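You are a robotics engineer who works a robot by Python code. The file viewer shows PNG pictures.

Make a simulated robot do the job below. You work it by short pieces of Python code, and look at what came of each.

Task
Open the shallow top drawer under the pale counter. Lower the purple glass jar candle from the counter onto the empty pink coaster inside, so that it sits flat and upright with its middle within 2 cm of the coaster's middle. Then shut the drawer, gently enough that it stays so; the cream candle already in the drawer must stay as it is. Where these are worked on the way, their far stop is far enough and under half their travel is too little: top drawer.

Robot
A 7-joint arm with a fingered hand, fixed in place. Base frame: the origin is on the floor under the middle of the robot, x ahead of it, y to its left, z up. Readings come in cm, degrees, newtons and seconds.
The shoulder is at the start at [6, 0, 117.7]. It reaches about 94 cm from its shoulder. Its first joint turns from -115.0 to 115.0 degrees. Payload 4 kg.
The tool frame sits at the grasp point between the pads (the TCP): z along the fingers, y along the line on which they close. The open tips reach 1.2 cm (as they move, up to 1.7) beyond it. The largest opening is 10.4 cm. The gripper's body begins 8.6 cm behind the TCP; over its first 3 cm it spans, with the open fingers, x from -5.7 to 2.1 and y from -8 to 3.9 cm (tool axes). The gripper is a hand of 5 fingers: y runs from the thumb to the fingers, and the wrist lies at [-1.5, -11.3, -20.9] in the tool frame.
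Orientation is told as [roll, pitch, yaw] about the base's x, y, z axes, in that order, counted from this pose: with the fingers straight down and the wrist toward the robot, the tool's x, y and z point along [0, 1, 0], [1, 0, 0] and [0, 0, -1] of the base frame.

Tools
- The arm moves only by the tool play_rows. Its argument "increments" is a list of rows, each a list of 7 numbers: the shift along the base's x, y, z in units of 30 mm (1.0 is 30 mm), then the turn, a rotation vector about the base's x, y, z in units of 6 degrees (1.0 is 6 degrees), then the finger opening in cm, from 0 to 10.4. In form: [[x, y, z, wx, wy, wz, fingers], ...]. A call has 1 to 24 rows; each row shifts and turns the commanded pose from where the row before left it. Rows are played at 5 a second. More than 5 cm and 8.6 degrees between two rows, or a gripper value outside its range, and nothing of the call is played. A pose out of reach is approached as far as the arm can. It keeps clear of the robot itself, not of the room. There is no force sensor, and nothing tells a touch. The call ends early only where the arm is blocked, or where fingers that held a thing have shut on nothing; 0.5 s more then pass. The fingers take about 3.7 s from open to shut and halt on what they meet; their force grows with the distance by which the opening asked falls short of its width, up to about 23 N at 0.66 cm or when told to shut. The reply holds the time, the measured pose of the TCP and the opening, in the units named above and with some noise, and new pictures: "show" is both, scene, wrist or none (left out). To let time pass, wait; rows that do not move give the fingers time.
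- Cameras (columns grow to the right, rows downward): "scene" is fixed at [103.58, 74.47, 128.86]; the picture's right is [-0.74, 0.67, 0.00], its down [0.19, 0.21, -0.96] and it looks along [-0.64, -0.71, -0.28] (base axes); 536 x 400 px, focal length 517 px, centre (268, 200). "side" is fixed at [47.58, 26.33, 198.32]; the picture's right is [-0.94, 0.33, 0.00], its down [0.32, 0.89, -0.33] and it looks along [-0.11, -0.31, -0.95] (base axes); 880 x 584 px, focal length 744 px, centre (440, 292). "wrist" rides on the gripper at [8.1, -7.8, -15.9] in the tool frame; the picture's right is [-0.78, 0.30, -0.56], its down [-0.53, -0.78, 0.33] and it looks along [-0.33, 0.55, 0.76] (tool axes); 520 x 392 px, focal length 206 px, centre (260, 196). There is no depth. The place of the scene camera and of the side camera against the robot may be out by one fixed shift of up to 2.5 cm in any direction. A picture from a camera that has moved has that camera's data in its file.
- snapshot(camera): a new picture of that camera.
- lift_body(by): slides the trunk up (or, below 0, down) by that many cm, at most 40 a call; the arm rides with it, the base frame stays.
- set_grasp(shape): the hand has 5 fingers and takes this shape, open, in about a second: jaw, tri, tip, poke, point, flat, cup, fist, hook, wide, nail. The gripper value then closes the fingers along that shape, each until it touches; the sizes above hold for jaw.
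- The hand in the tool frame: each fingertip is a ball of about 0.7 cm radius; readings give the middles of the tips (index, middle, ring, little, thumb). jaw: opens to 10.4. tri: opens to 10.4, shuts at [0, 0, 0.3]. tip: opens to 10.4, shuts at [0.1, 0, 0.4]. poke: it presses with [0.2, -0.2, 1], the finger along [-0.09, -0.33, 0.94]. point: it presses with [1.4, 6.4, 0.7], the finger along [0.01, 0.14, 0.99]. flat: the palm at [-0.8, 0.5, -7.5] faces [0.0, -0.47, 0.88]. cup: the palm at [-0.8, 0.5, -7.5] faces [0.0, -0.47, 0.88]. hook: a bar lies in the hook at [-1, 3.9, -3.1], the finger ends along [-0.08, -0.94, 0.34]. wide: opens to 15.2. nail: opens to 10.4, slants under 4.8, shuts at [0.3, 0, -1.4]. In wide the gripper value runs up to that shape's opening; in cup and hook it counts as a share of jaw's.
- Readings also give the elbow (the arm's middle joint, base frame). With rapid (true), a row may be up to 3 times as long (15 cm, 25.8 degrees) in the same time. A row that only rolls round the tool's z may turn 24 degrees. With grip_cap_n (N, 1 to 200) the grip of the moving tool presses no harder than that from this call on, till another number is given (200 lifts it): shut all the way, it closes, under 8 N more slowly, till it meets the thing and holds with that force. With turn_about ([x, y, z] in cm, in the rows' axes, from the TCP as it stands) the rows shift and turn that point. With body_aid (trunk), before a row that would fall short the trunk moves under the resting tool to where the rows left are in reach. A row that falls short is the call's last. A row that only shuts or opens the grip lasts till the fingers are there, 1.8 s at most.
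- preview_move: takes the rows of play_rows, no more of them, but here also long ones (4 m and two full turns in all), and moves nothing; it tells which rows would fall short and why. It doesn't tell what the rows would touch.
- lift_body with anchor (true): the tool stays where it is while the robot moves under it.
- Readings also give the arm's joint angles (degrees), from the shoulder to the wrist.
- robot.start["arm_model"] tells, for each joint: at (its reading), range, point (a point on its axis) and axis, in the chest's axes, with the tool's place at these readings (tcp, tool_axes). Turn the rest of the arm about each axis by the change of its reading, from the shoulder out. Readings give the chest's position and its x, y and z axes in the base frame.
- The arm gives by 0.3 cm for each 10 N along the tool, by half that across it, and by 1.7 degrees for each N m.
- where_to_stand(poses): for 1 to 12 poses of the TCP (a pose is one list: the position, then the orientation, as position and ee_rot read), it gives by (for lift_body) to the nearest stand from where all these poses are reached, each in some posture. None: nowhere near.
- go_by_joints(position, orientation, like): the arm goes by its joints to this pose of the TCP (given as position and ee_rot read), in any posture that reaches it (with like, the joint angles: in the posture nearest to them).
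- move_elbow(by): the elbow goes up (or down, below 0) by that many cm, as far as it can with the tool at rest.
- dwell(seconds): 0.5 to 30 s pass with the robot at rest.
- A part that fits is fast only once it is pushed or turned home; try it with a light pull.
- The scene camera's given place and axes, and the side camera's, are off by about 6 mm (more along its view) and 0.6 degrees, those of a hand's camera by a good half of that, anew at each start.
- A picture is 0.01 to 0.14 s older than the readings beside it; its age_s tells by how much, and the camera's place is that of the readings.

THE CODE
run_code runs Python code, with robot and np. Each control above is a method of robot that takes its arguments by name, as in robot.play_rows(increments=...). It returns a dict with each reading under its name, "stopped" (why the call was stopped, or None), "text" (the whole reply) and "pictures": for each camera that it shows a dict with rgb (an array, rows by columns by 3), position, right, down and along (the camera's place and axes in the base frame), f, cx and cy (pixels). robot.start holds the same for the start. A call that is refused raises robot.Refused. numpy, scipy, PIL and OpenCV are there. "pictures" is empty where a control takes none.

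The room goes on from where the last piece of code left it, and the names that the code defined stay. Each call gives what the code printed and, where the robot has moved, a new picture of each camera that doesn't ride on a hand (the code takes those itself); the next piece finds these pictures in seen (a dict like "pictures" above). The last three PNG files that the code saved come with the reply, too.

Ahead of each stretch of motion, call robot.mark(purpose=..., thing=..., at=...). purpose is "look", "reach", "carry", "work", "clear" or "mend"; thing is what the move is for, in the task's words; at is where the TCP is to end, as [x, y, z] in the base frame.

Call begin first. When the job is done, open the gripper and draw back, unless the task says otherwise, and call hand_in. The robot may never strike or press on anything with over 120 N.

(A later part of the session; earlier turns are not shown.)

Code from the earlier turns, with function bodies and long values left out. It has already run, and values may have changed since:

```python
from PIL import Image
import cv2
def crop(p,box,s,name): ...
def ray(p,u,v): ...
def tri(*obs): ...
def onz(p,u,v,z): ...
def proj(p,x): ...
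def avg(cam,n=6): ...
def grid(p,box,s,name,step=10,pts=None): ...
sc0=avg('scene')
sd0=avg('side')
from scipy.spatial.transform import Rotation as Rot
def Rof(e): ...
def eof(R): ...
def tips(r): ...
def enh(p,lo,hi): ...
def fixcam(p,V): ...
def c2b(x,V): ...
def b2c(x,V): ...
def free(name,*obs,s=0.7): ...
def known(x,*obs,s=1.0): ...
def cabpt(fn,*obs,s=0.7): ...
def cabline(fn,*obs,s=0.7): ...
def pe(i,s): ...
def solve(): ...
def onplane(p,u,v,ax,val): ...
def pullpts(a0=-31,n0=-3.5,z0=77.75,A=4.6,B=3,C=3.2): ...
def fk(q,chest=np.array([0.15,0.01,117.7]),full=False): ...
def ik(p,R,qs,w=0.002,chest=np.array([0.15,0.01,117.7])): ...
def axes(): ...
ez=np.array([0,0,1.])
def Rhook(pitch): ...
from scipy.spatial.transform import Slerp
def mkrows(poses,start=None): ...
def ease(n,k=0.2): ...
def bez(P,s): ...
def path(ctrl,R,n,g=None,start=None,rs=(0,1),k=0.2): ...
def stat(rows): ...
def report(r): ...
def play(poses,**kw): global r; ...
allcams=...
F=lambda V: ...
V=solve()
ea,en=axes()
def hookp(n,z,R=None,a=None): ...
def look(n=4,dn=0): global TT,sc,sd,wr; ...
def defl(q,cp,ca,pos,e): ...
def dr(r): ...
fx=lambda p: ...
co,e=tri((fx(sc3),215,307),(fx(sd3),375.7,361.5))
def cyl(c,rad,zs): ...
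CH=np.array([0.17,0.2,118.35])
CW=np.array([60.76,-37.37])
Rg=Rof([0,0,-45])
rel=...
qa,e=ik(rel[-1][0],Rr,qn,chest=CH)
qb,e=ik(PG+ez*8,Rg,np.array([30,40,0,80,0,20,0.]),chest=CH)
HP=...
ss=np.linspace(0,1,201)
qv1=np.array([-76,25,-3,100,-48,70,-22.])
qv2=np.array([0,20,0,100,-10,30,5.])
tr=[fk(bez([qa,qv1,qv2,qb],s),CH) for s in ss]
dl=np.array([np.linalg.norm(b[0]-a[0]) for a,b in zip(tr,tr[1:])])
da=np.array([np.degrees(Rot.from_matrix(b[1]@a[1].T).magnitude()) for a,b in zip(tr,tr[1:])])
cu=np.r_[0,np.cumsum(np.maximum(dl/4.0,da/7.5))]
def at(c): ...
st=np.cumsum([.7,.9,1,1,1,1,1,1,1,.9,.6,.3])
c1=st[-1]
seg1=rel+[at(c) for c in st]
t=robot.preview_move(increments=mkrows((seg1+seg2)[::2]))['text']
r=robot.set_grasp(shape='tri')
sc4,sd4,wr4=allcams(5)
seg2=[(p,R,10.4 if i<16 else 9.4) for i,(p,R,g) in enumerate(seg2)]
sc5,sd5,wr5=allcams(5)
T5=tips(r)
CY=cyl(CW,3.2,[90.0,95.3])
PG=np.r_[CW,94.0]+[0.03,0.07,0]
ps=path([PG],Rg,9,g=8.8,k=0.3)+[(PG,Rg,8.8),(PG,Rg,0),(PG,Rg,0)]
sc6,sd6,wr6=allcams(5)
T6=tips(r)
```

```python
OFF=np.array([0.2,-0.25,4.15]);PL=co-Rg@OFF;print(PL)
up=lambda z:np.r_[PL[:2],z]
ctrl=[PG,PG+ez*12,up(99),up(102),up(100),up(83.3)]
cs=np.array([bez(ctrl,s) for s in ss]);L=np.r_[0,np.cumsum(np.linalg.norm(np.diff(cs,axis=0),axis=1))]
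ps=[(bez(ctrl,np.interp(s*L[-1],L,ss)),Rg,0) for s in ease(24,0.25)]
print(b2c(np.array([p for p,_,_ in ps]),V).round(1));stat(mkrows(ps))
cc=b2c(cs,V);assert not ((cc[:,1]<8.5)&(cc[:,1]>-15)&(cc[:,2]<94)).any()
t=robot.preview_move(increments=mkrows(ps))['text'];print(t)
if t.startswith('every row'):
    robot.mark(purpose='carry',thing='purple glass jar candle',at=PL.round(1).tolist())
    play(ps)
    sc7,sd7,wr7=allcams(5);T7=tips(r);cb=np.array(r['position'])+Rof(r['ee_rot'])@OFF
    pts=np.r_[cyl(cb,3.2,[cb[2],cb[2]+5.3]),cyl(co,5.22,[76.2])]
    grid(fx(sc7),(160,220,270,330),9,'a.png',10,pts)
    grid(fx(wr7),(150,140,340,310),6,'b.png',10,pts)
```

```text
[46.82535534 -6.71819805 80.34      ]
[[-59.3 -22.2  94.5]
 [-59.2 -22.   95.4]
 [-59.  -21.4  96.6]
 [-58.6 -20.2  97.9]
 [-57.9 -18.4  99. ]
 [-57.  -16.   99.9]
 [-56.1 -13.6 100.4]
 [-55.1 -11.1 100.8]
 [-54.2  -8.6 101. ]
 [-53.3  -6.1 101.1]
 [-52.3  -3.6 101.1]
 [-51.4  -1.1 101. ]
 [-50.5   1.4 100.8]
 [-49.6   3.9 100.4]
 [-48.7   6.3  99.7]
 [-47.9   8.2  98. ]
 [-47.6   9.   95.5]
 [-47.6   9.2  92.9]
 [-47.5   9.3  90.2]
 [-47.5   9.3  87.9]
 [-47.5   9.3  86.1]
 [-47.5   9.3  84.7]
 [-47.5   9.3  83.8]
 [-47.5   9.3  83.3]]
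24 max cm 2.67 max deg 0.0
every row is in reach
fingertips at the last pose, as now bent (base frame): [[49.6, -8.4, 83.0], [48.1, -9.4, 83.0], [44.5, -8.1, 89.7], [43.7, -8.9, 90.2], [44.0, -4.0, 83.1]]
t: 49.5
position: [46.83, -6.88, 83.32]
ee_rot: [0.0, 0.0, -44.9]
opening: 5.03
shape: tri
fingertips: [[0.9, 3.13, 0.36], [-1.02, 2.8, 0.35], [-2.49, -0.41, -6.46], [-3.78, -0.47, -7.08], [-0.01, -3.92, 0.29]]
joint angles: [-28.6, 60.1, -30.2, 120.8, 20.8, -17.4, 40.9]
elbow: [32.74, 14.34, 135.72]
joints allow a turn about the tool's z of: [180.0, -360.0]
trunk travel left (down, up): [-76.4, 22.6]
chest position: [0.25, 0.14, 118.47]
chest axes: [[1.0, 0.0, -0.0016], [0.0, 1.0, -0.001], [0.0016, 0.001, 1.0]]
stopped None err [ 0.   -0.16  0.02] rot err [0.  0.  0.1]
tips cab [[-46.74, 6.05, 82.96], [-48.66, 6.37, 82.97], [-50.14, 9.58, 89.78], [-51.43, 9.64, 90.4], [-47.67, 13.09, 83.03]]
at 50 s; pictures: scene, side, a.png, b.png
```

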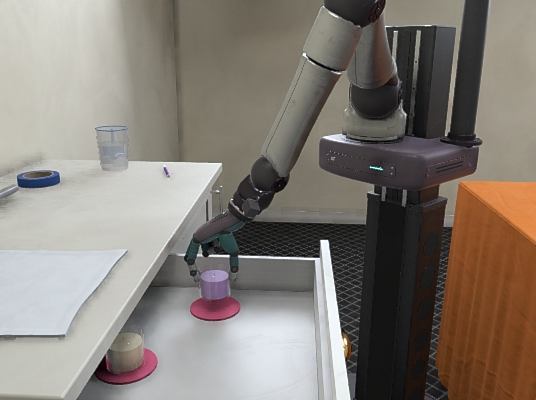

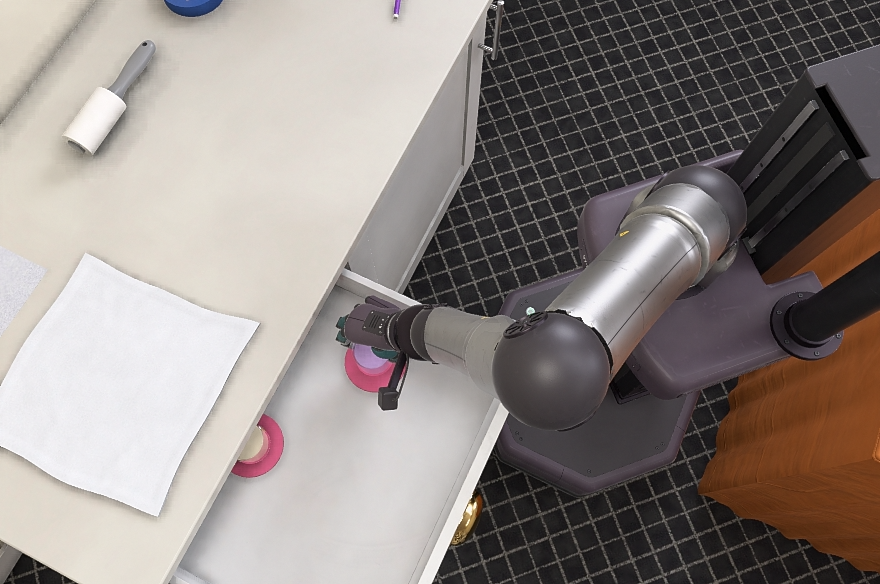

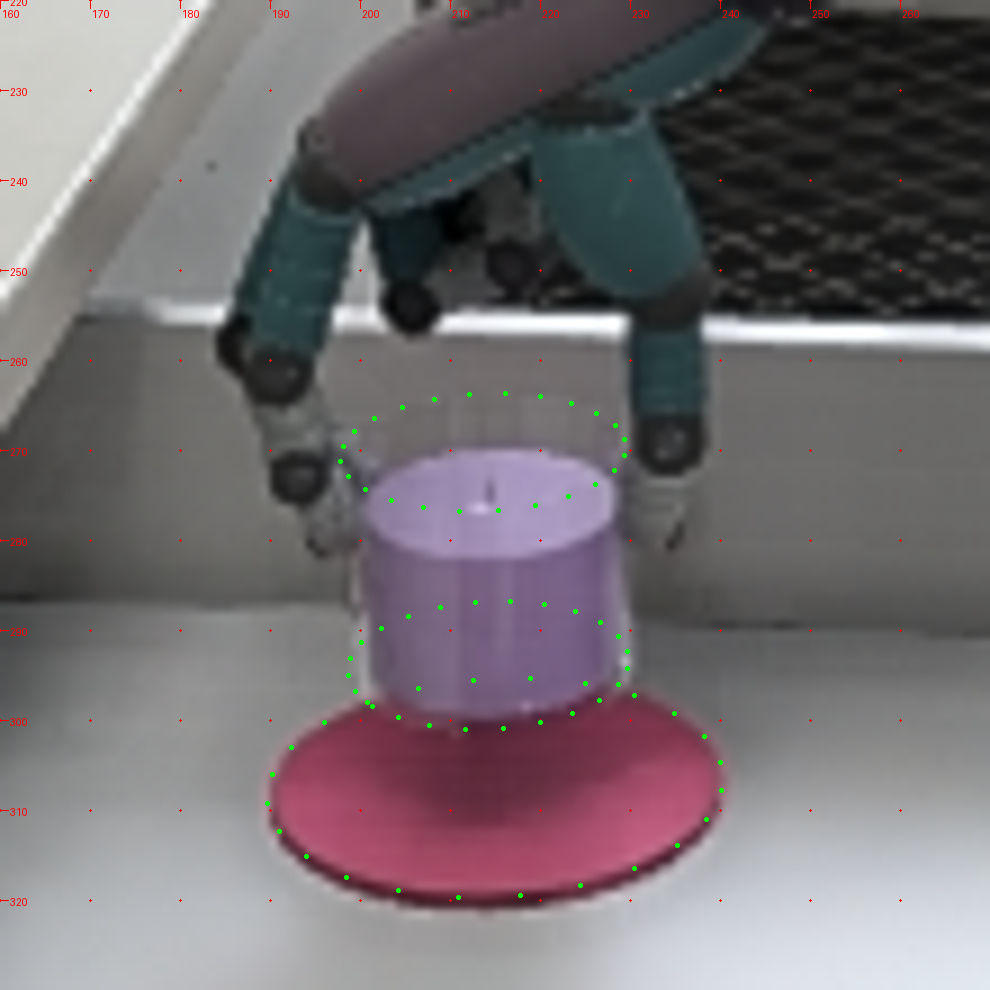

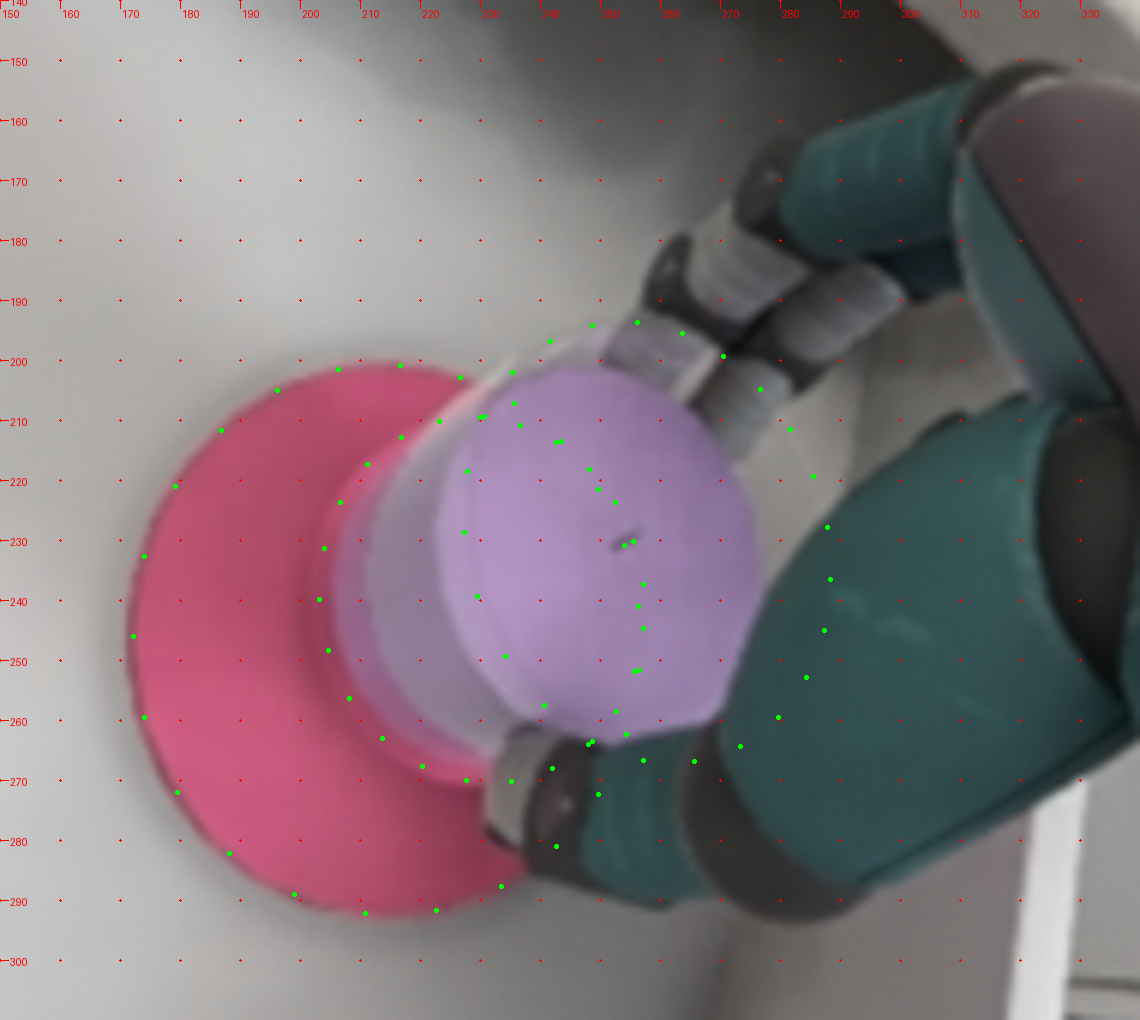

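```python
PL2=np.r_[PL[:2]+[0,0.12],80.15]
play(path([PL2],Rg,8,k=0.35))
sc8,sd8,wr8=allcams(5)
pts=np.r_[cyl(co,3.2,[76.2,81.5]),cyl(co,5.22,[76.2])]
grid(fx(sc8),(170,250,260,330),11,'a.png',10,pts)
grid(fx(wr8),(150,140,340,310),6,'b.png',10,pts)
```

```text
t: 51.3
position: [46.78, -6.76, 80.63]
ee_rot: [-0.1, 0.1, -44.9]
opening: 5.04
shape: tri
fingertips: [[0.96, 3.03, 0.39], [-1.02, 2.8, 0.35], [-2.49, -0.41, -6.46], [-3.78, -0.47, -7.08], [-0.01, -3.92, 0.29]]
joint angles: [-27.5, 65.1, -28.1, 118.5, 21.9, -20.0, 41.9]
elbow: [34.22, 14.44, 133.36]
joints allow a turn about the tool's z of: [180.0, -360.0]
trunk travel left (down, up): [-76.4, 22.6]
chest position: [0.2, 0.14, 118.49]
chest axes: [[1.0, 0.0, -0.0012], [0.0, 1.0, -0.0011], [0.0012, 0.0011, 1.0]]
stopped None err [-0.05 -0.16  0.48] rot err [-0.    0.14  0.1 ]
tips cab [[-46.63, 6.27, 80.23], [-48.61, 6.49, 80.28], [-50.08, 9.69, 87.1], [-51.37, 9.75, 87.72], [-47.62, 13.22, 80.35]]
at 51 s; pictures: scene, side, a.png, b.png
```

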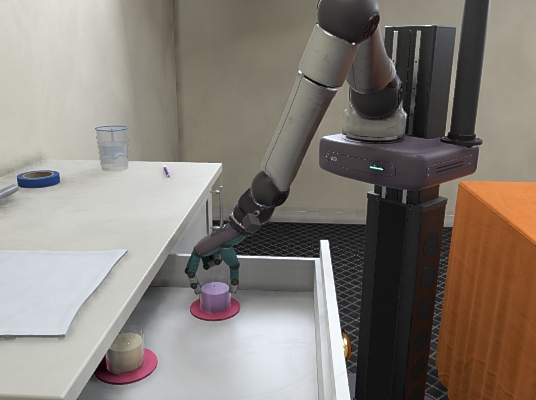

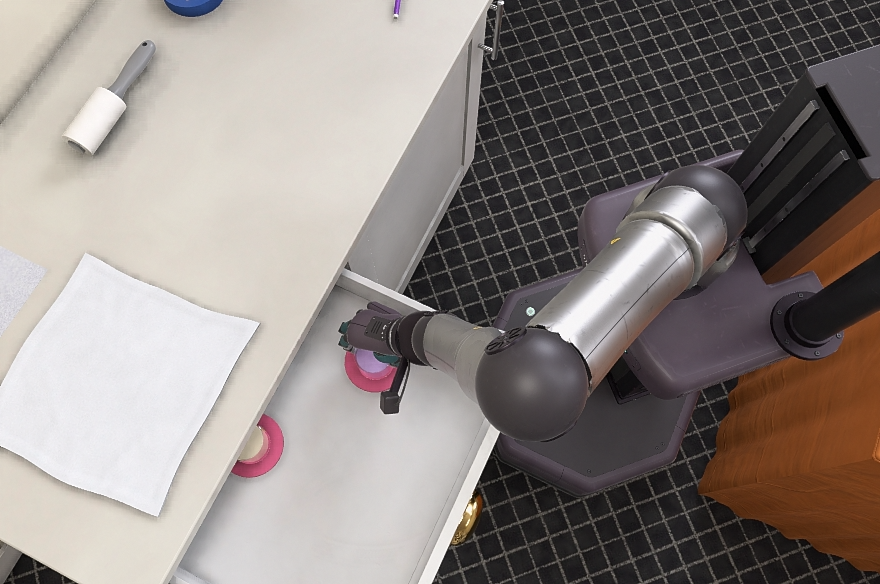

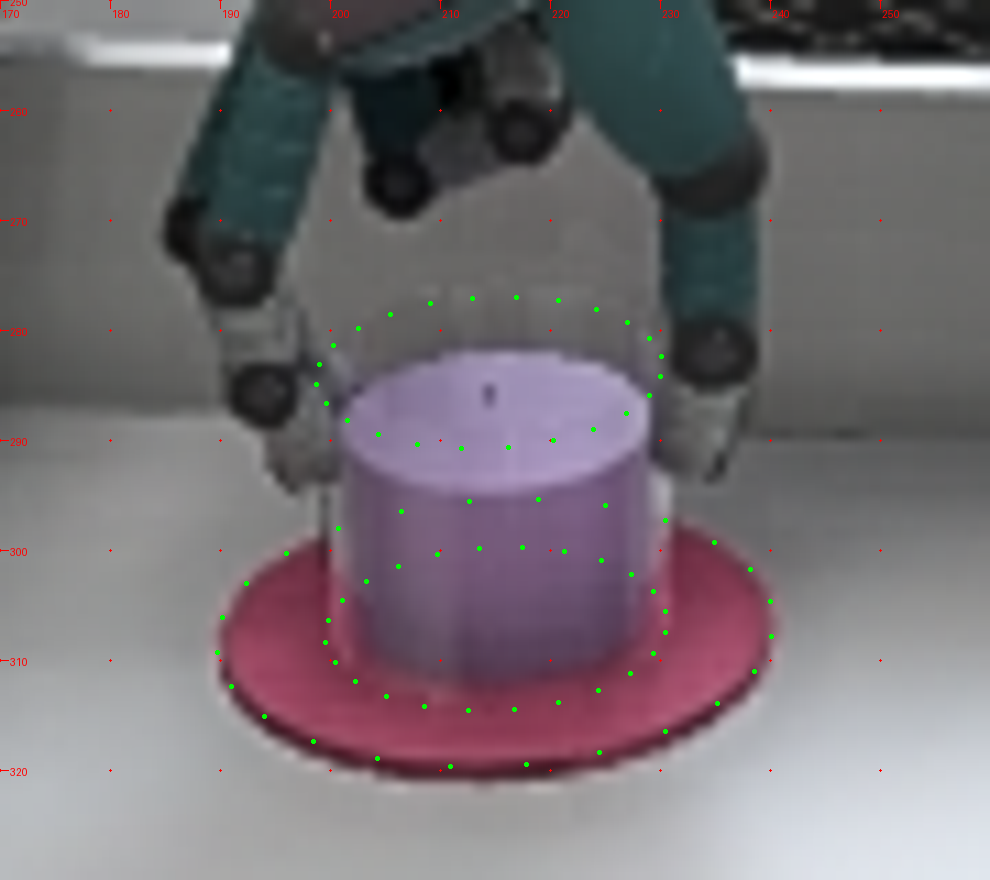

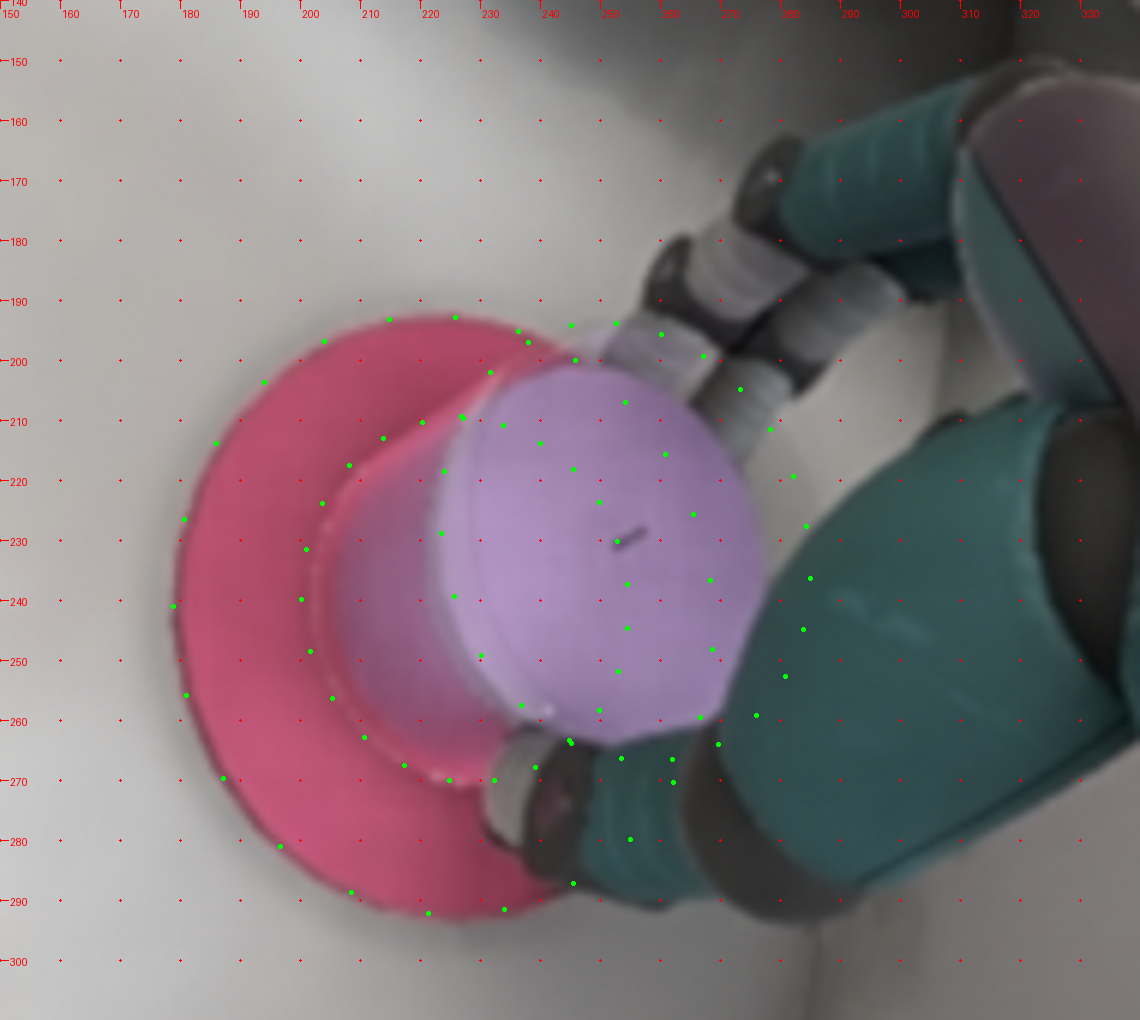

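```python
FT=np.array([0,5.1,0.4]);ph=np.radians(45)
zt=-en*np.cos(ph)-ez*np.sin(ph);yt=-en*np.sin(ph)+ez*np.cos(ph);Rs=np.array([np.cross(yt,zt),yt,zt]).T;print(eof(Rs))
push=lambda n:c2b([-39.5,n,79.3],V)-Rs@FT
Pr=np.r_[PL2[:2],80.5];print(b2c(Pr,V),b2c(push(36),V))
ctrl=[Pr,Pr+ez*12,Pr+ez*16,c2b([-44,25,92],V),c2b([-40,46,96],V),c2b([-39.5,43,80],V),push(36)]
cs=np.array([bez(ctrl,s) for s in ss]);L=np.r_[0,np.cumsum(np.linalg.norm(np.diff(cs,axis=0),axis=1))]
sl=Slerp([0,1],Rot.from_matrix([Rg,Rs]))
away=[(bez(ctrl,np.interp(s*L[-1],L,ss)),sl(np.clip((s-0.15)/0.75,0,1)).as_matrix(),8.8) for s in ease(24,0.22)]
HP2=np.array([[0,5.1,0.4],[0,-5.2,0.3],[0,5.8,-3.7],[-2.5,1.5,-3.5]])
q=np.array(r['joint angles'])
for p,R,g in away+[(push(n),Rs,8.8) for n in(30,20,10,0,-3.6)]:
    q,e=ik(p,R,q,chest=CH);h=b2c(p+HP2@R.T,V);print(q.round(0),round(e,2),h[:,1:].round(1).tolist())
stat(mkrows(away))
print(robot.preview_move(increments=mkrows(away[1::2]+[(push(n),Rs,8.8) for n in(30,20,10,0,-3.6)]))['text'])
```

```text
[  0.         -45.         -45.01132452]
[-47.45296005   9.37747787  80.5       ] [-39.5         39.8890873   75.97659813]
[-28.  64. -29. 119.  22. -19.  42.] 0.0 [[4.3, 80.6], [14.6, 80.7], [3.6, 84.7], [7.9, 84.5]]
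[-29.  63. -29. 120.  22. -18.  41.] 0.0 [[4.3, 81.6], [14.6, 81.7], [3.6, 85.7], [7.9, 85.5]]
[-29.  60. -31. 121.  22. -17.  41.] 0.0 [[4.3, 83.2], [14.6, 83.3], [3.6, 87.3], [7.9, 87.1]]
[-31.  57. -32. 122.  21. -15.  40.] 0.0 [[4.4, 85.2], [14.7, 85.3], [3.7, 89.3], [8.0, 89.1]]
[-34.  52. -35. 124.  21. -12.  39.] 0.0 [[4.9, 87.7], [15.2, 87.8], [4.2, 91.8], [8.5, 91.6]]
[-42.  51. -41. 128.  25. -11.  39.] 0.0 [[6.2, 90.2], [16.5, 89.8], [5.7, 94.4], [10.0, 94.0]]
[-53.  52. -47. 131.  30. -10.  40.] 0.0 [[8.4, 92.0], [18.6, 91.1], [8.1, 96.2], [12.3, 95.5]]
[-65.  56. -52. 133.  36.  -7.  43.] 0.0 [[10.9, 93.0], [21.1, 91.5], [10.8, 97.2], [15.0, 96.3]]
[-77.  62. -56. 134.  41.  -3.  47.] 0.0 [[13.5, 93.6], [23.6, 91.6], [13.7, 97.8], [17.8, 96.7]]
[-74.  52. -42. 135.  93. -20.  -4.] 0.0 [[16.2, 93.9], [26.1, 91.4], [16.5, 98.1], [20.7, 96.8]]
[-77.  52. -37. 134. 103. -27.  -8.] 0.0 [[18.8, 94.0], [28.7, 90.9], [19.4, 98.1], [23.5, 96.6]]
[-80.  52. -32. 132. 111. -34. -10.] 0.0 [[21.5, 93.9], [31.1, 90.4], [22.3, 98.0], [26.3, 96.3]]
[-82.  54. -27. 130. 117. -41. -11.] 0.0 [[24.1, 93.7], [33.6, 89.6], [25.2, 97.7], [29.0, 95.8]]
[-85.  56. -24. 126. 123. -47. -11.] 0.0 [[26.8, 93.3], [36.0, 88.7], [28.0, 97.2], [31.7, 95.1]]
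[-87.  59. -20. 122. 127. -53. -12.] 0.0 [[29.3, 92.6], [38.3, 87.5], [30.8, 96.5], [34.4, 94.2]]
[-89.  63. -18. 117. 131. -58. -12.] 0.0 [[31.8, 91.7], [40.4, 86.1], [33.4, 95.5], [36.9, 92.9]]
[-90.  68. -16. 111. 134. -63. -12.] 0.0 [[34.0, 90.3], [42.4, 84.3], [35.9, 94.1], [39.2, 91.4]]
[-92.  73. -14. 105. 136. -68. -12.] 0.0 [[35.9, 88.6], [43.9, 82.2], [37.9, 92.2], [41.1, 89.3]]
[-92.  79. -13.  99. 138. -72. -12.] 0.0 [[37.1, 86.4], [44.8, 79.6], [39.4, 89.9], [42.4, 86.9]]
[-92.  85. -13.  93. 139. -75. -11.] 0.0 [[37.6, 84.1], [44.9, 76.9], [40.0, 87.5], [42.9, 84.3]]
[-92.  88. -13.  90. 139. -75. -11.] 0.0 [[37.3, 82.1], [44.6, 74.9], [39.7, 85.5], [42.6, 82.3]]
[-91.  90. -13.  88. 139. -74. -11.] 0.0 [[36.8, 80.6], [44.1, 73.4], [39.2, 84.0], [42.1, 80.8]]
[-91.  92. -13.  87. 139. -74. -10.] 0.0 [[36.3, 79.7], [43.6, 72.5], [38.7, 83.1], [41.6, 79.9]]
[-91.  93. -13.  87. 138. -74. -10.] 0.0 [[36.0, 79.3], [43.4, 72.1], [38.4, 82.7], [41.3, 79.5]]
[-87.  94. -17.  91. 135. -66.  -8.] 0.0 [[30.0, 79.3], [37.4, 72.1], [32.4, 82.7], [35.3, 79.5]]
[-81.  98. -25.  96. 128. -54.  -5.] 0.0 [[20.0, 79.3], [27.4, 72.1], [22.4, 82.7], [25.3, 79.5]]
[-73. 104. -35.  95. 121. -43.  -1.] 0.0 [[10.0, 79.3], [17.4, 72.1], [12.4, 82.7], [15.3, 79.5]]
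[-63. 111. -45.  90. 115. -34.   2.] 0.0 [[-0.0, 79.3], [7.4, 72.1], [2.4, 82.7], [5.3, 79.5]]
[-58. 113. -49.  87. 113. -31.   3.] 0.0 [[-3.6, 79.3], [3.8, 72.1], [-1.2, 82.7], [1.7, 79.5]]
24 max cm 2.67 max deg 3.04
every row is in reach
fingertips at the last pose, as now bent (base frame): [[61.2, -8.5, 77.9], [59.8, -9.7, 77.8], [53.6, -5.8, 80.4], [52.4, -6.3, 80.7], [57.0, -5.7, 73.1]]
at 51 s; pictures: scene, side
```

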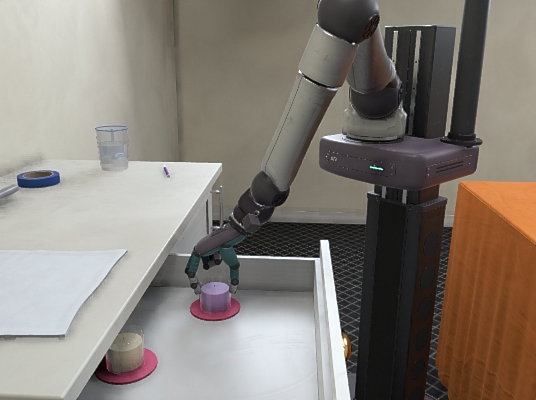

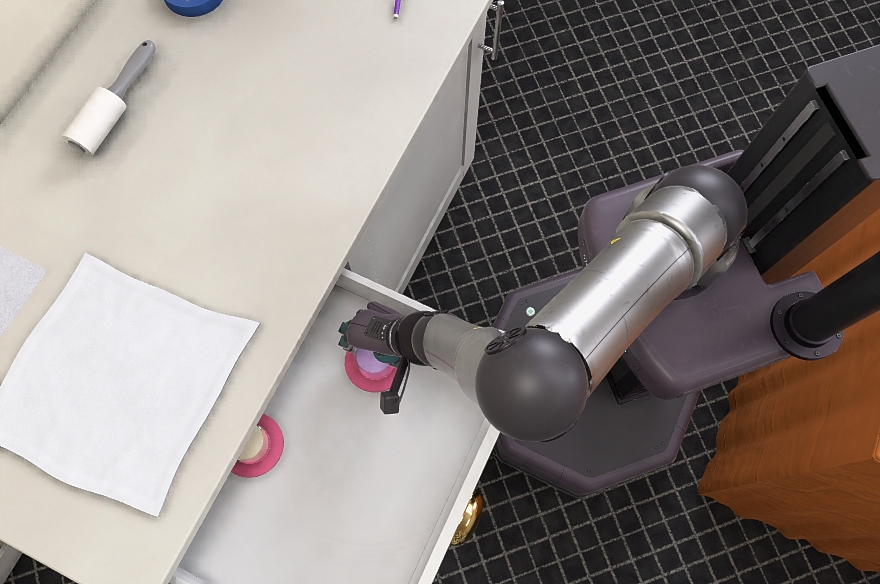

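```python
AP=-22.5
push=lambda n:c2b([AP,n,79.3],V)-Rs@FT
ctrl=[Pr,Pr+ez*12,Pr+ez*17,c2b([-32,22,93],V),c2b([AP,46,97.5],V),c2b([AP,43,80],V),push(35.5)]
cs=np.array([bez(ctrl,s) for s in ss]);L=np.r_[0,np.cumsum(np.linalg.norm(np.diff(cs,axis=0),axis=1))]
away=[(bez(ctrl,np.interp(s*L[-1],L,ss)),sl(np.clip((s-0.15)/0.75,0,1)).as_matrix(),8.8) for s in ease(24,0.22)]
for p,R,g in away[::2]: print(b2c(p+HP2[:2]@R.T,V).round(1).tolist())
stat(mkrows(away))
t=robot.preview_move(increments=mkrows(away[1::2]+[(push(n),Rs,8.8) for n in(30,20,10,0,-4.2)]))['text'];print(t)
if t.startswith('every row'):
    robot.mark(purpose='clear',thing='purple glass jar candle',at=(Pr+ez*8).round(1).tolist())
    play([(Pr,Rg,5.5),(Pr,Rg,8.8)])
    assert r['opening']>8.0
    robot.mark(purpose='reach',thing='top drawer',at=push(35.5).round(1).tolist())
    play(away)
    sc9,sd9,wr9=allcams(5)
    grid(fx(sc9),(170,250,260,330),11,'a.png',10,pts)
    grid(fx(sd9),(330,315,420,405),11,'b.png',10,pts)
    crop(wr9,(0,0,520,392),2,'c.png')
```

```text
[[-47.5, 4.3, 80.7], [-47.5, 14.6, 80.8]]
[[-47.4, 4.3, 83.6], [-47.4, 14.6, 83.7]]
[[-46.6, 5.1, 88.7], [-46.6, 15.4, 88.8]]
[[-43.4, 8.5, 92.8], [-43.4, 18.8, 91.9]]
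[[-39.5, 13.2, 94.4], [-39.5, 23.3, 92.4]]
[[-35.8, 18.1, 94.9], [-35.8, 27.9, 91.8]]
[[-32.3, 23.2, 94.6], [-32.3, 32.6, 90.5]]
[[-29.0, 28.3, 93.6], [-29.0, 37.2, 88.5]]
[[-25.9, 33.1, 91.4], [-25.9, 41.4, 85.4]]
[[-23.6, 36.6, 87.3], [-23.6, 44.3, 80.5]]
[[-22.6, 37.0, 82.4], [-22.6, 44.4, 75.2]]
[[-22.5, 35.9, 79.8], [-22.5, 43.2, 72.6]]
24 max cm 3.05 max deg 3.04
every row is in reach
fingertips at the last pose, as now bent (base frame): [[73.6, 3.1, 77.9], [72.3, 1.9, 77.8], [66.1, 5.8, 80.4], [64.9, 5.3, 80.7], [69.5, 5.9, 73.1]]
t: 52.7
position: [46.84, -6.76, 80.65]
ee_rot: [-0.1, 0.2, -44.9]
opening: 8.76
shape: tri
fingertips: [[0.89, 5.06, 0.42], [-0.9, 5.08, 0.39], [-2.46, -0.7, -5.59], [-3.73, -0.8, -6.3], [-0.01, -5.23, 0.21]]
joint angles: [-27.6, 65.0, -28.1, 118.5, 22.0, -19.9, 41.9]
elbow: [34.06, 14.81, 133.14]
joints allow a turn about the tool's z of: [180.0, -360.0]
trunk travel left (down, up): [-76.4, 22.6]
chest position: [0.25, 0.14, 118.47]
chest axes: [[1.0, 0.0, -0.0016], [0.0, 1.0, -0.001], [0.0016, 0.001, 1.0]]
stopped None err [ 0.01 -0.16  0.15] rot err [0.07 0.21 0.1 ]
tips cab [[-46.66, 4.2, 80.21], [-48.45, 4.17, 80.24], [-50.01, 9.93, 86.25], [-51.28, 10.02, 86.96], [-47.58, 14.48, 80.46]]
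t: 58.8
position: [43.25, 32.13, 76.16]
ee_rot: [0.0, -44.7, -45.0]
opening: 8.76
shape: tri
fingertips: [[0.89, 5.06, 0.42], [-0.9, 5.08, 0.39], [-2.48, -0.7, -5.53], [-3.69, -0.84, -6.16], [-0.01, -5.23, 0.21]]
joint angles: [-71.9, 96.3, -8.6, 56.3, 122.5, -88.3, -27.9]
elbow: [16.89, 33.03, 114.03]
joints allow a turn about the tool's z of: [220.0, -300.0]
trunk travel left (down, up): [-75.7, 23.3]
chest position: [0.07, 0.38, 117.63]
chest axes: [[1.0, 0.0, -0.0008], [0.0, 1.0, -0.0025], [0.0008, 0.0025, 1.0]]
stopped None err [-0.01 -0.14  0.18] rot err [0.21 0.21 0.01]
tips cab [[-21.71, 35.4, 79.42], [-23.5, 35.41, 79.46], [-25.08, 43.68, 79.6], [-26.29, 44.22, 79.95], [-22.61, 42.87, 72.33]]
at 59 s; pictures: scene, side, a.png, b.png, c.png
```

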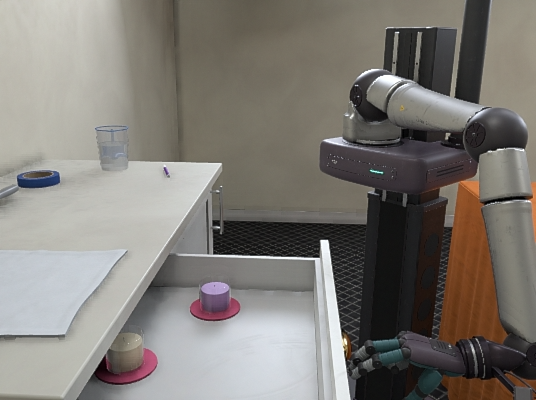

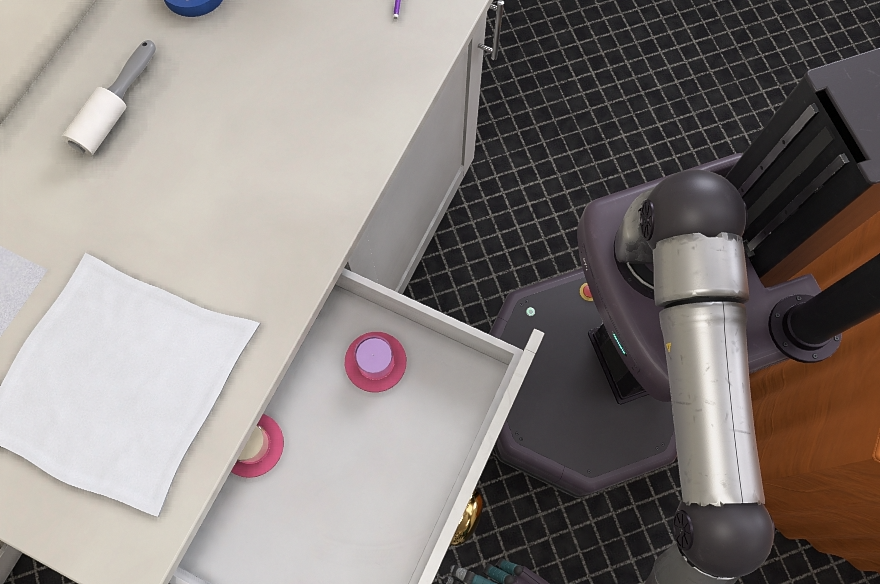

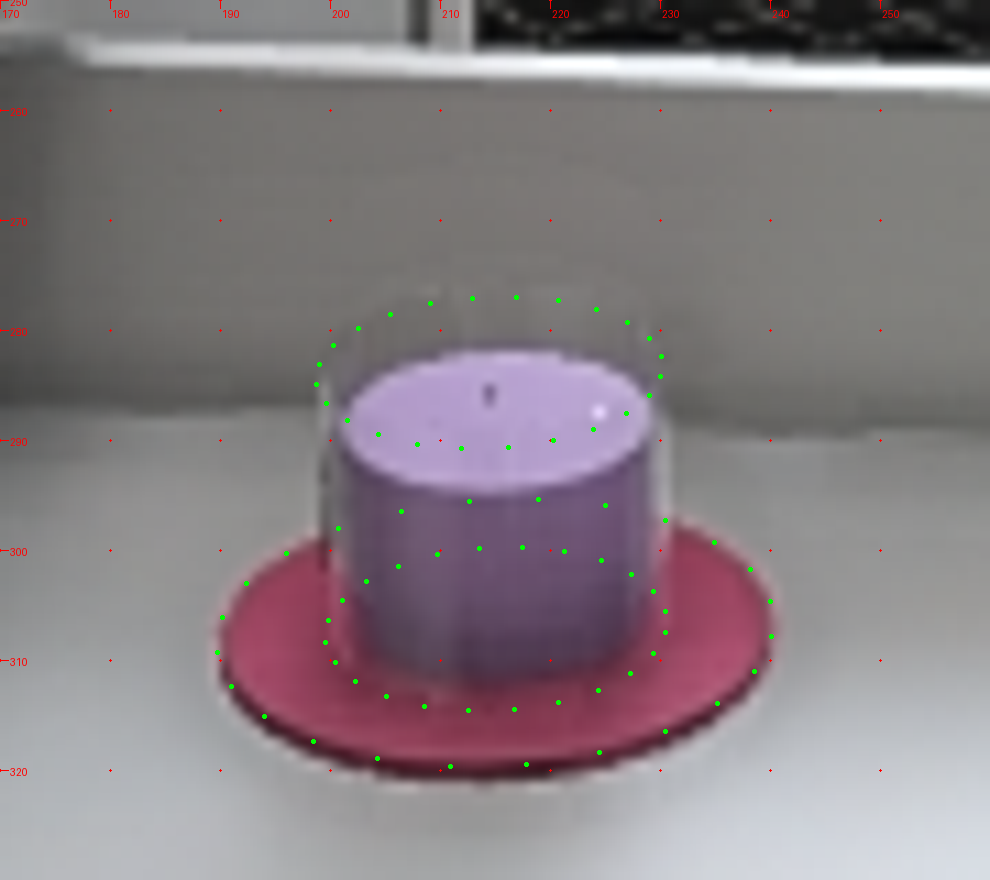

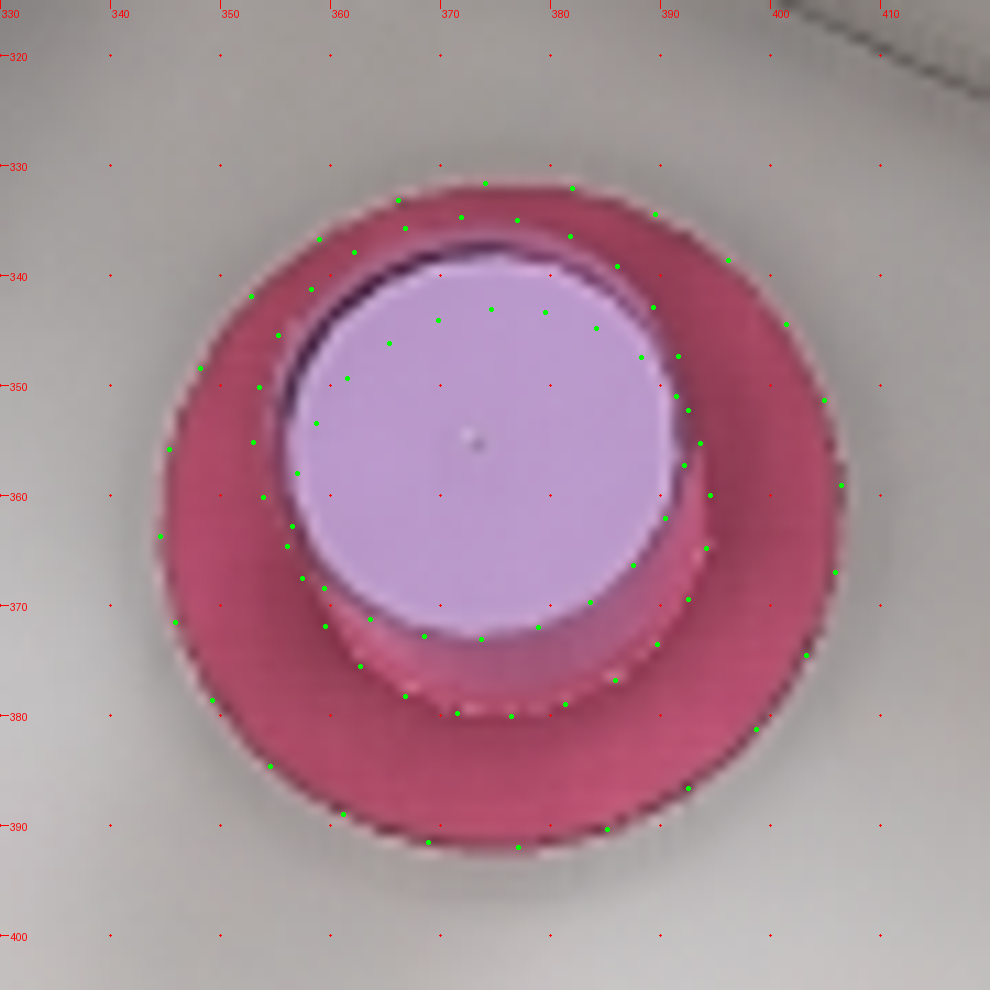

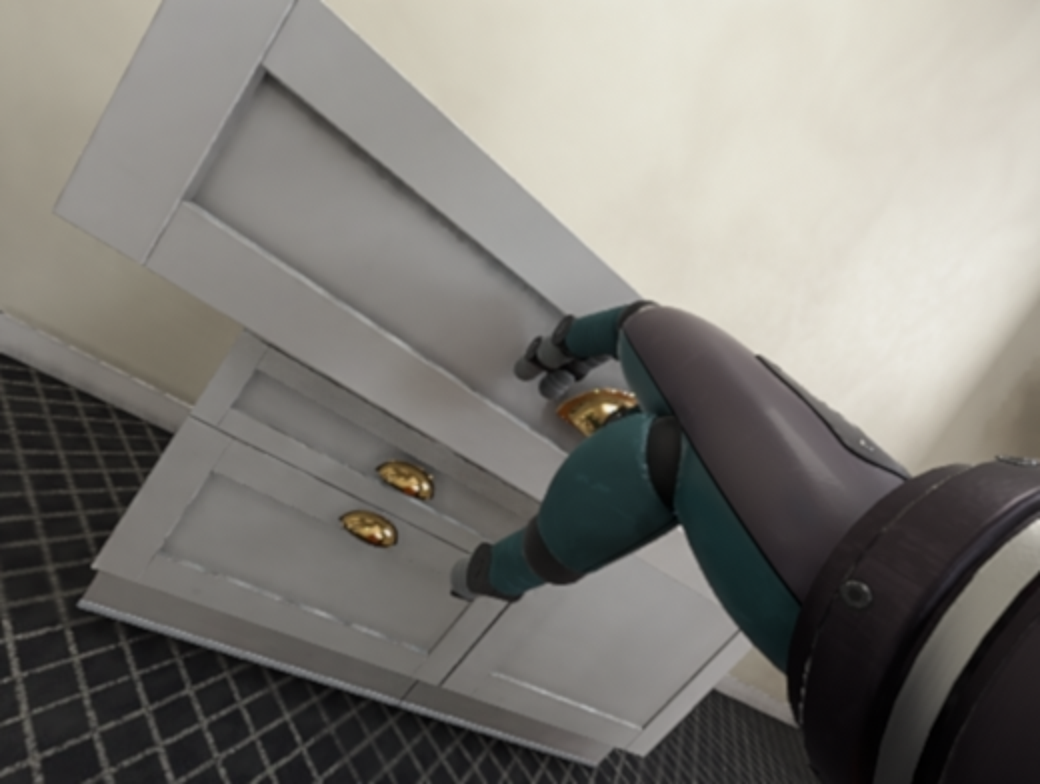

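```python
robot.mark(purpose='work',thing='top drawer',at=push(-3.3).round(1).tolist())
ps=path([push(-1.0)],Rs,24,k=0.33);stat(mkrows(ps));play(ps)
sc10,sd10,wr10=allcams(6)
def pair(a,b,box,s,name):
    grid(a,box,s,'/tmp/l.png');grid(b,box,s,'/tmp/r.png')
    Image.fromarray(np.hstack([np.array(Image.open('/tmp/l.png')),np.array(Image.open('/tmp/r.png'))])).save(name)
pair(sc0,sc10,(90,240,200,400),6,'a.png');pair(sd0,sd10,(220,380,320,490),7,'b.png');crop(wr10,(0,0,520,392),2,'c.png')
```

```text
24 max cm 2.08 max deg 0.0
t: 65.0
position: [69.01, 6.42, 76.13]
ee_rot: [0.0, -44.8, -44.8]
opening: 8.74
shape: tri
fingertips: [[0.89, 5.06, 0.42], [-0.9, 5.08, 0.39], [-2.48, -0.7, -5.53], [-3.69, -0.84, -6.16], [-0.01, -5.23, 0.21]]
joint angles: [-41.7, 99.7, -29.0, 58.1, 106.9, -56.9, -26.2]
elbow: [31.7, 22.85, 111.62]
joints allow a turn about the tool's z of: [70.0, -240.0]
trunk travel left (down, up): [-75.7, 23.3]
chest position: [0.17, 0.23, 117.78]
chest axes: [[1.0, 0.0, -0.0018], [0.0, 1.0, -0.0017], [0.0018, 0.0017, 1.0]]
stopped None err [-0.05 -0.03  0.15] rot err [0.14 0.14 0.21]
tips cab [[-21.66, -0.98, 79.4], [-23.45, -0.98, 79.43], [-25.06, 7.28, 79.56], [-26.27, 7.82, 79.91], [-22.58, 6.46, 72.3]]
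at 65 s; pictures: scene, side, r.png, b.png, c.png
```

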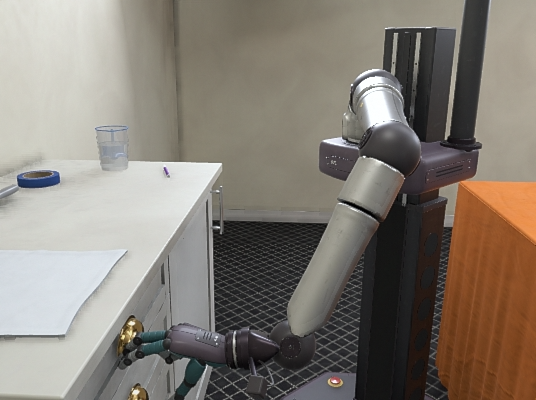

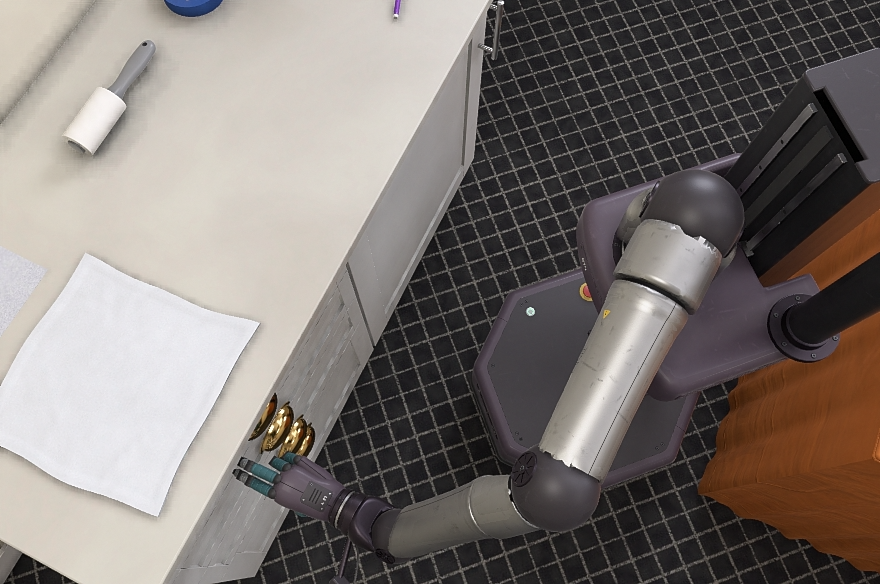

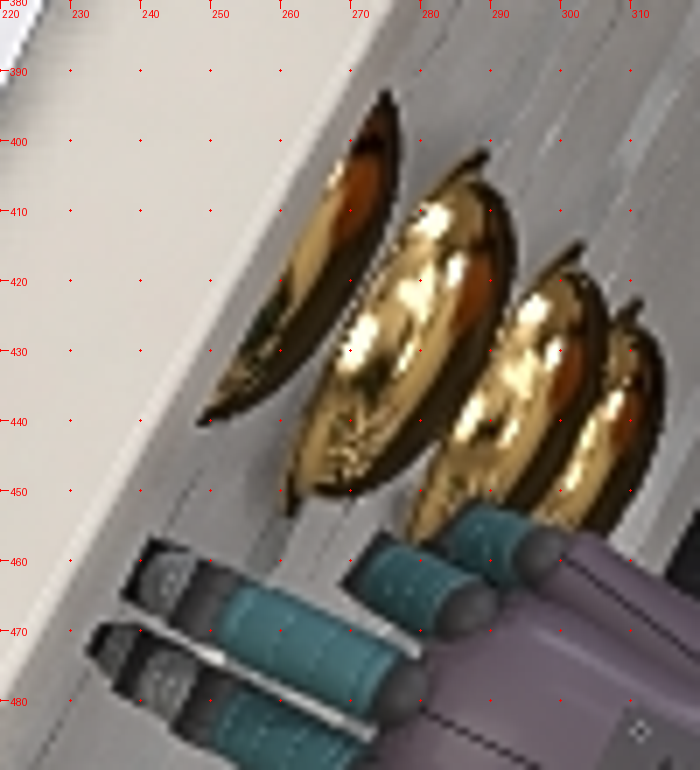

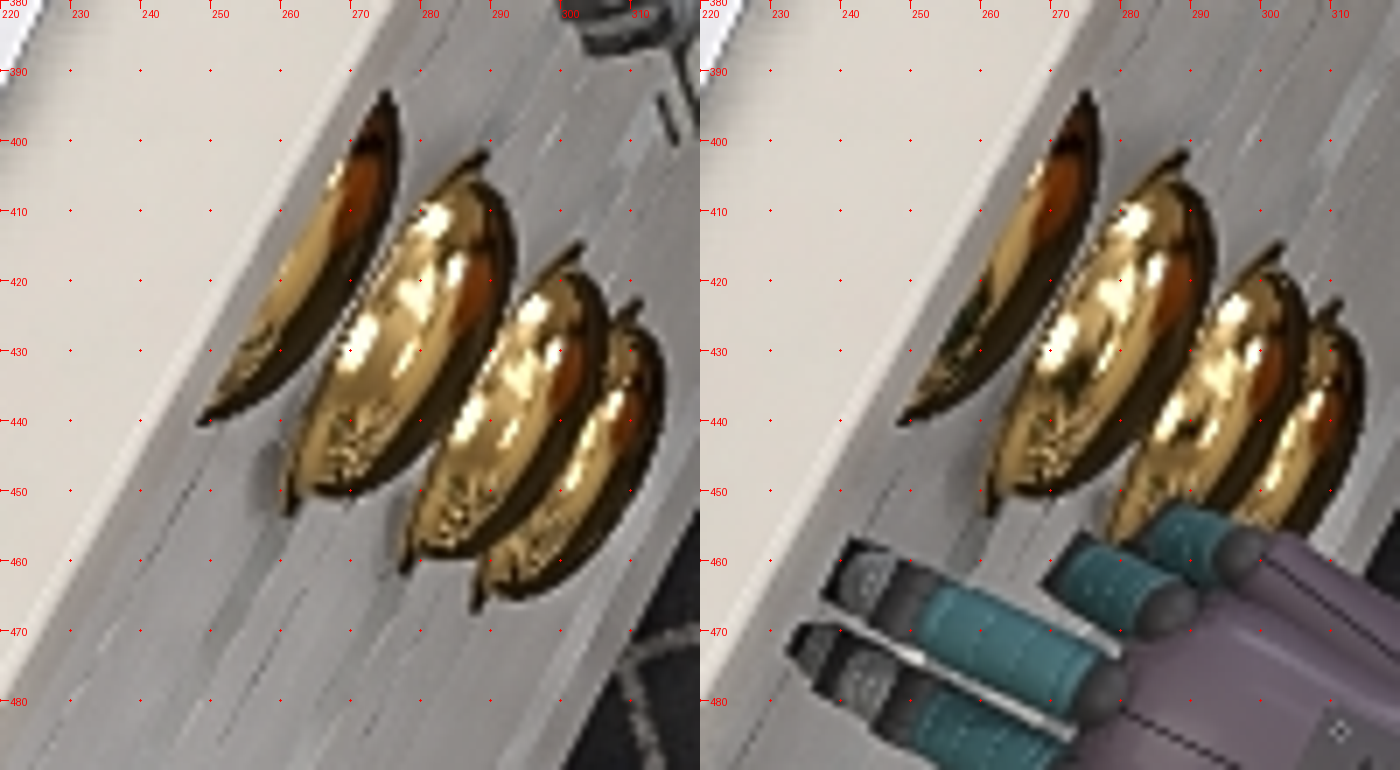

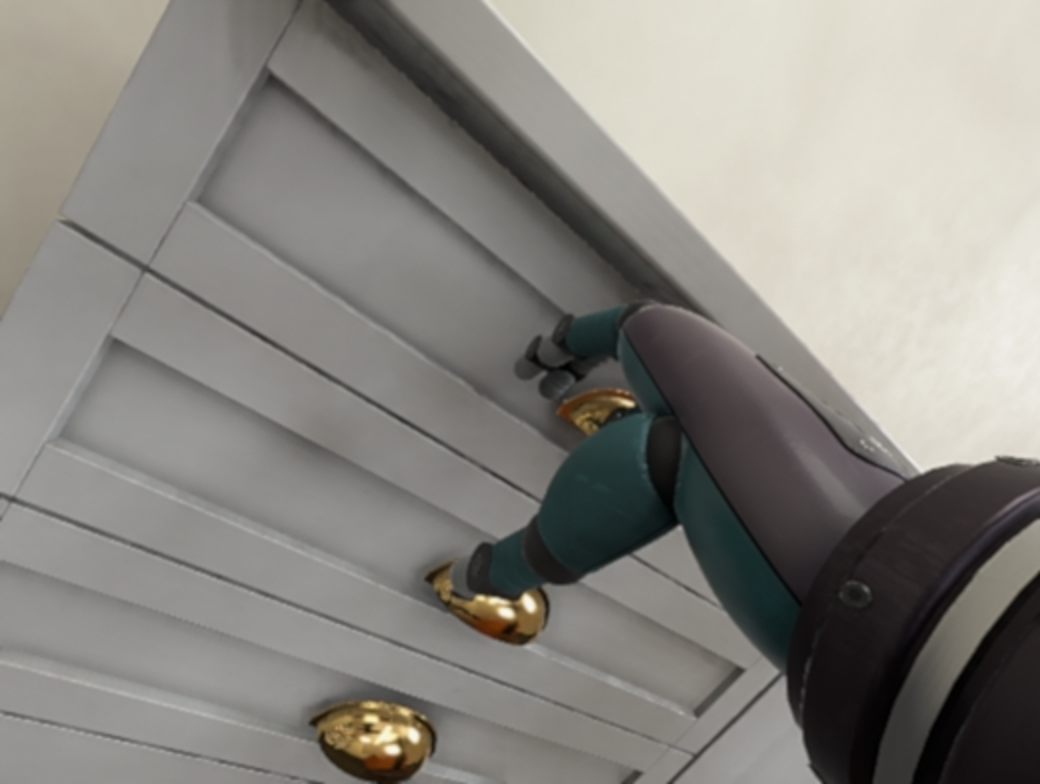

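```python
pe_=push(12)+ez*6
robot.mark(purpose='clear',thing='top drawer',at=pe_.round(1).tolist())
ps=path([push(7),pe_],Rs,9,g=10.4,k=0.3);play(ps)
sc11,sd11,wr11=allcams(6)
def pair2(a,b,box,s,name):
    x0,y0,x1,y1=box;im=np.hstack([a['rgb'][y0:y1,x0:x1],b['rgb'][y0:y1,x0:x1]]);Image.fromarray(im).resize((im.shape[1]*s,im.shape[0]*s),Image.BICUBIC).save(name)
pair2(sc0,sc11,(0,110,230,400),3,'a.png');pair2(sd0,sd11,(220,380,320,490),6,'b.png')
g=lambda p:cv2.cvtColor(p['rgb'][308:360,112:148],cv2.COLOR_RGB2GRAY).astype(np.float32)
print('pull shift px',cv2.findTransformECC(g(sc0),g(sc11),np.eye(2,3,dtype=np.float32),cv2.MOTION_TRANSLATION)[1][:,2])
```

```text
t: 68.0
position: [59.87, 15.52, 82.12]
ee_rot: [0.0, -44.8, -44.8]
opening: 10.07
shape: tri
fingertips: [[0.93, 5.83, 0.32], [-0.87, 5.9, 0.44], [-2.48, -0.7, -5.53], [-3.69, -0.84, -6.16], [-0.03, -5.87, 0.24]]
joint angles: [-56.2, 86.9, -23.3, 75.1, 110.9, -64.0, -24.4]
elbow: [25.35, 29.11, 119.58]
joints allow a turn about the tool's z of: [240.0, -300.0]
trunk travel left (down, up): [-75.7, 23.3]
chest position: [0.15, 0.26, 117.67]
chest axes: [[1.0, 0.0, -0.0015], [0.0, 1.0, -0.002], [0.0015, 0.002, 1.0]]
stopped None err [ 0.   -0.13  0.14] rot err [0.14 0.14 0.21]
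tips cab [[-21.64, 11.44, 86.0], [-23.44, 11.3, 85.97], [-25.09, 20.18, 85.55], [-26.3, 20.72, 85.9], [-22.64, 19.79, 77.81]]
pull shift px [ 0.0548542  -0.08494913]
at 68 s; pictures: scene, side, a.png, b.png
```

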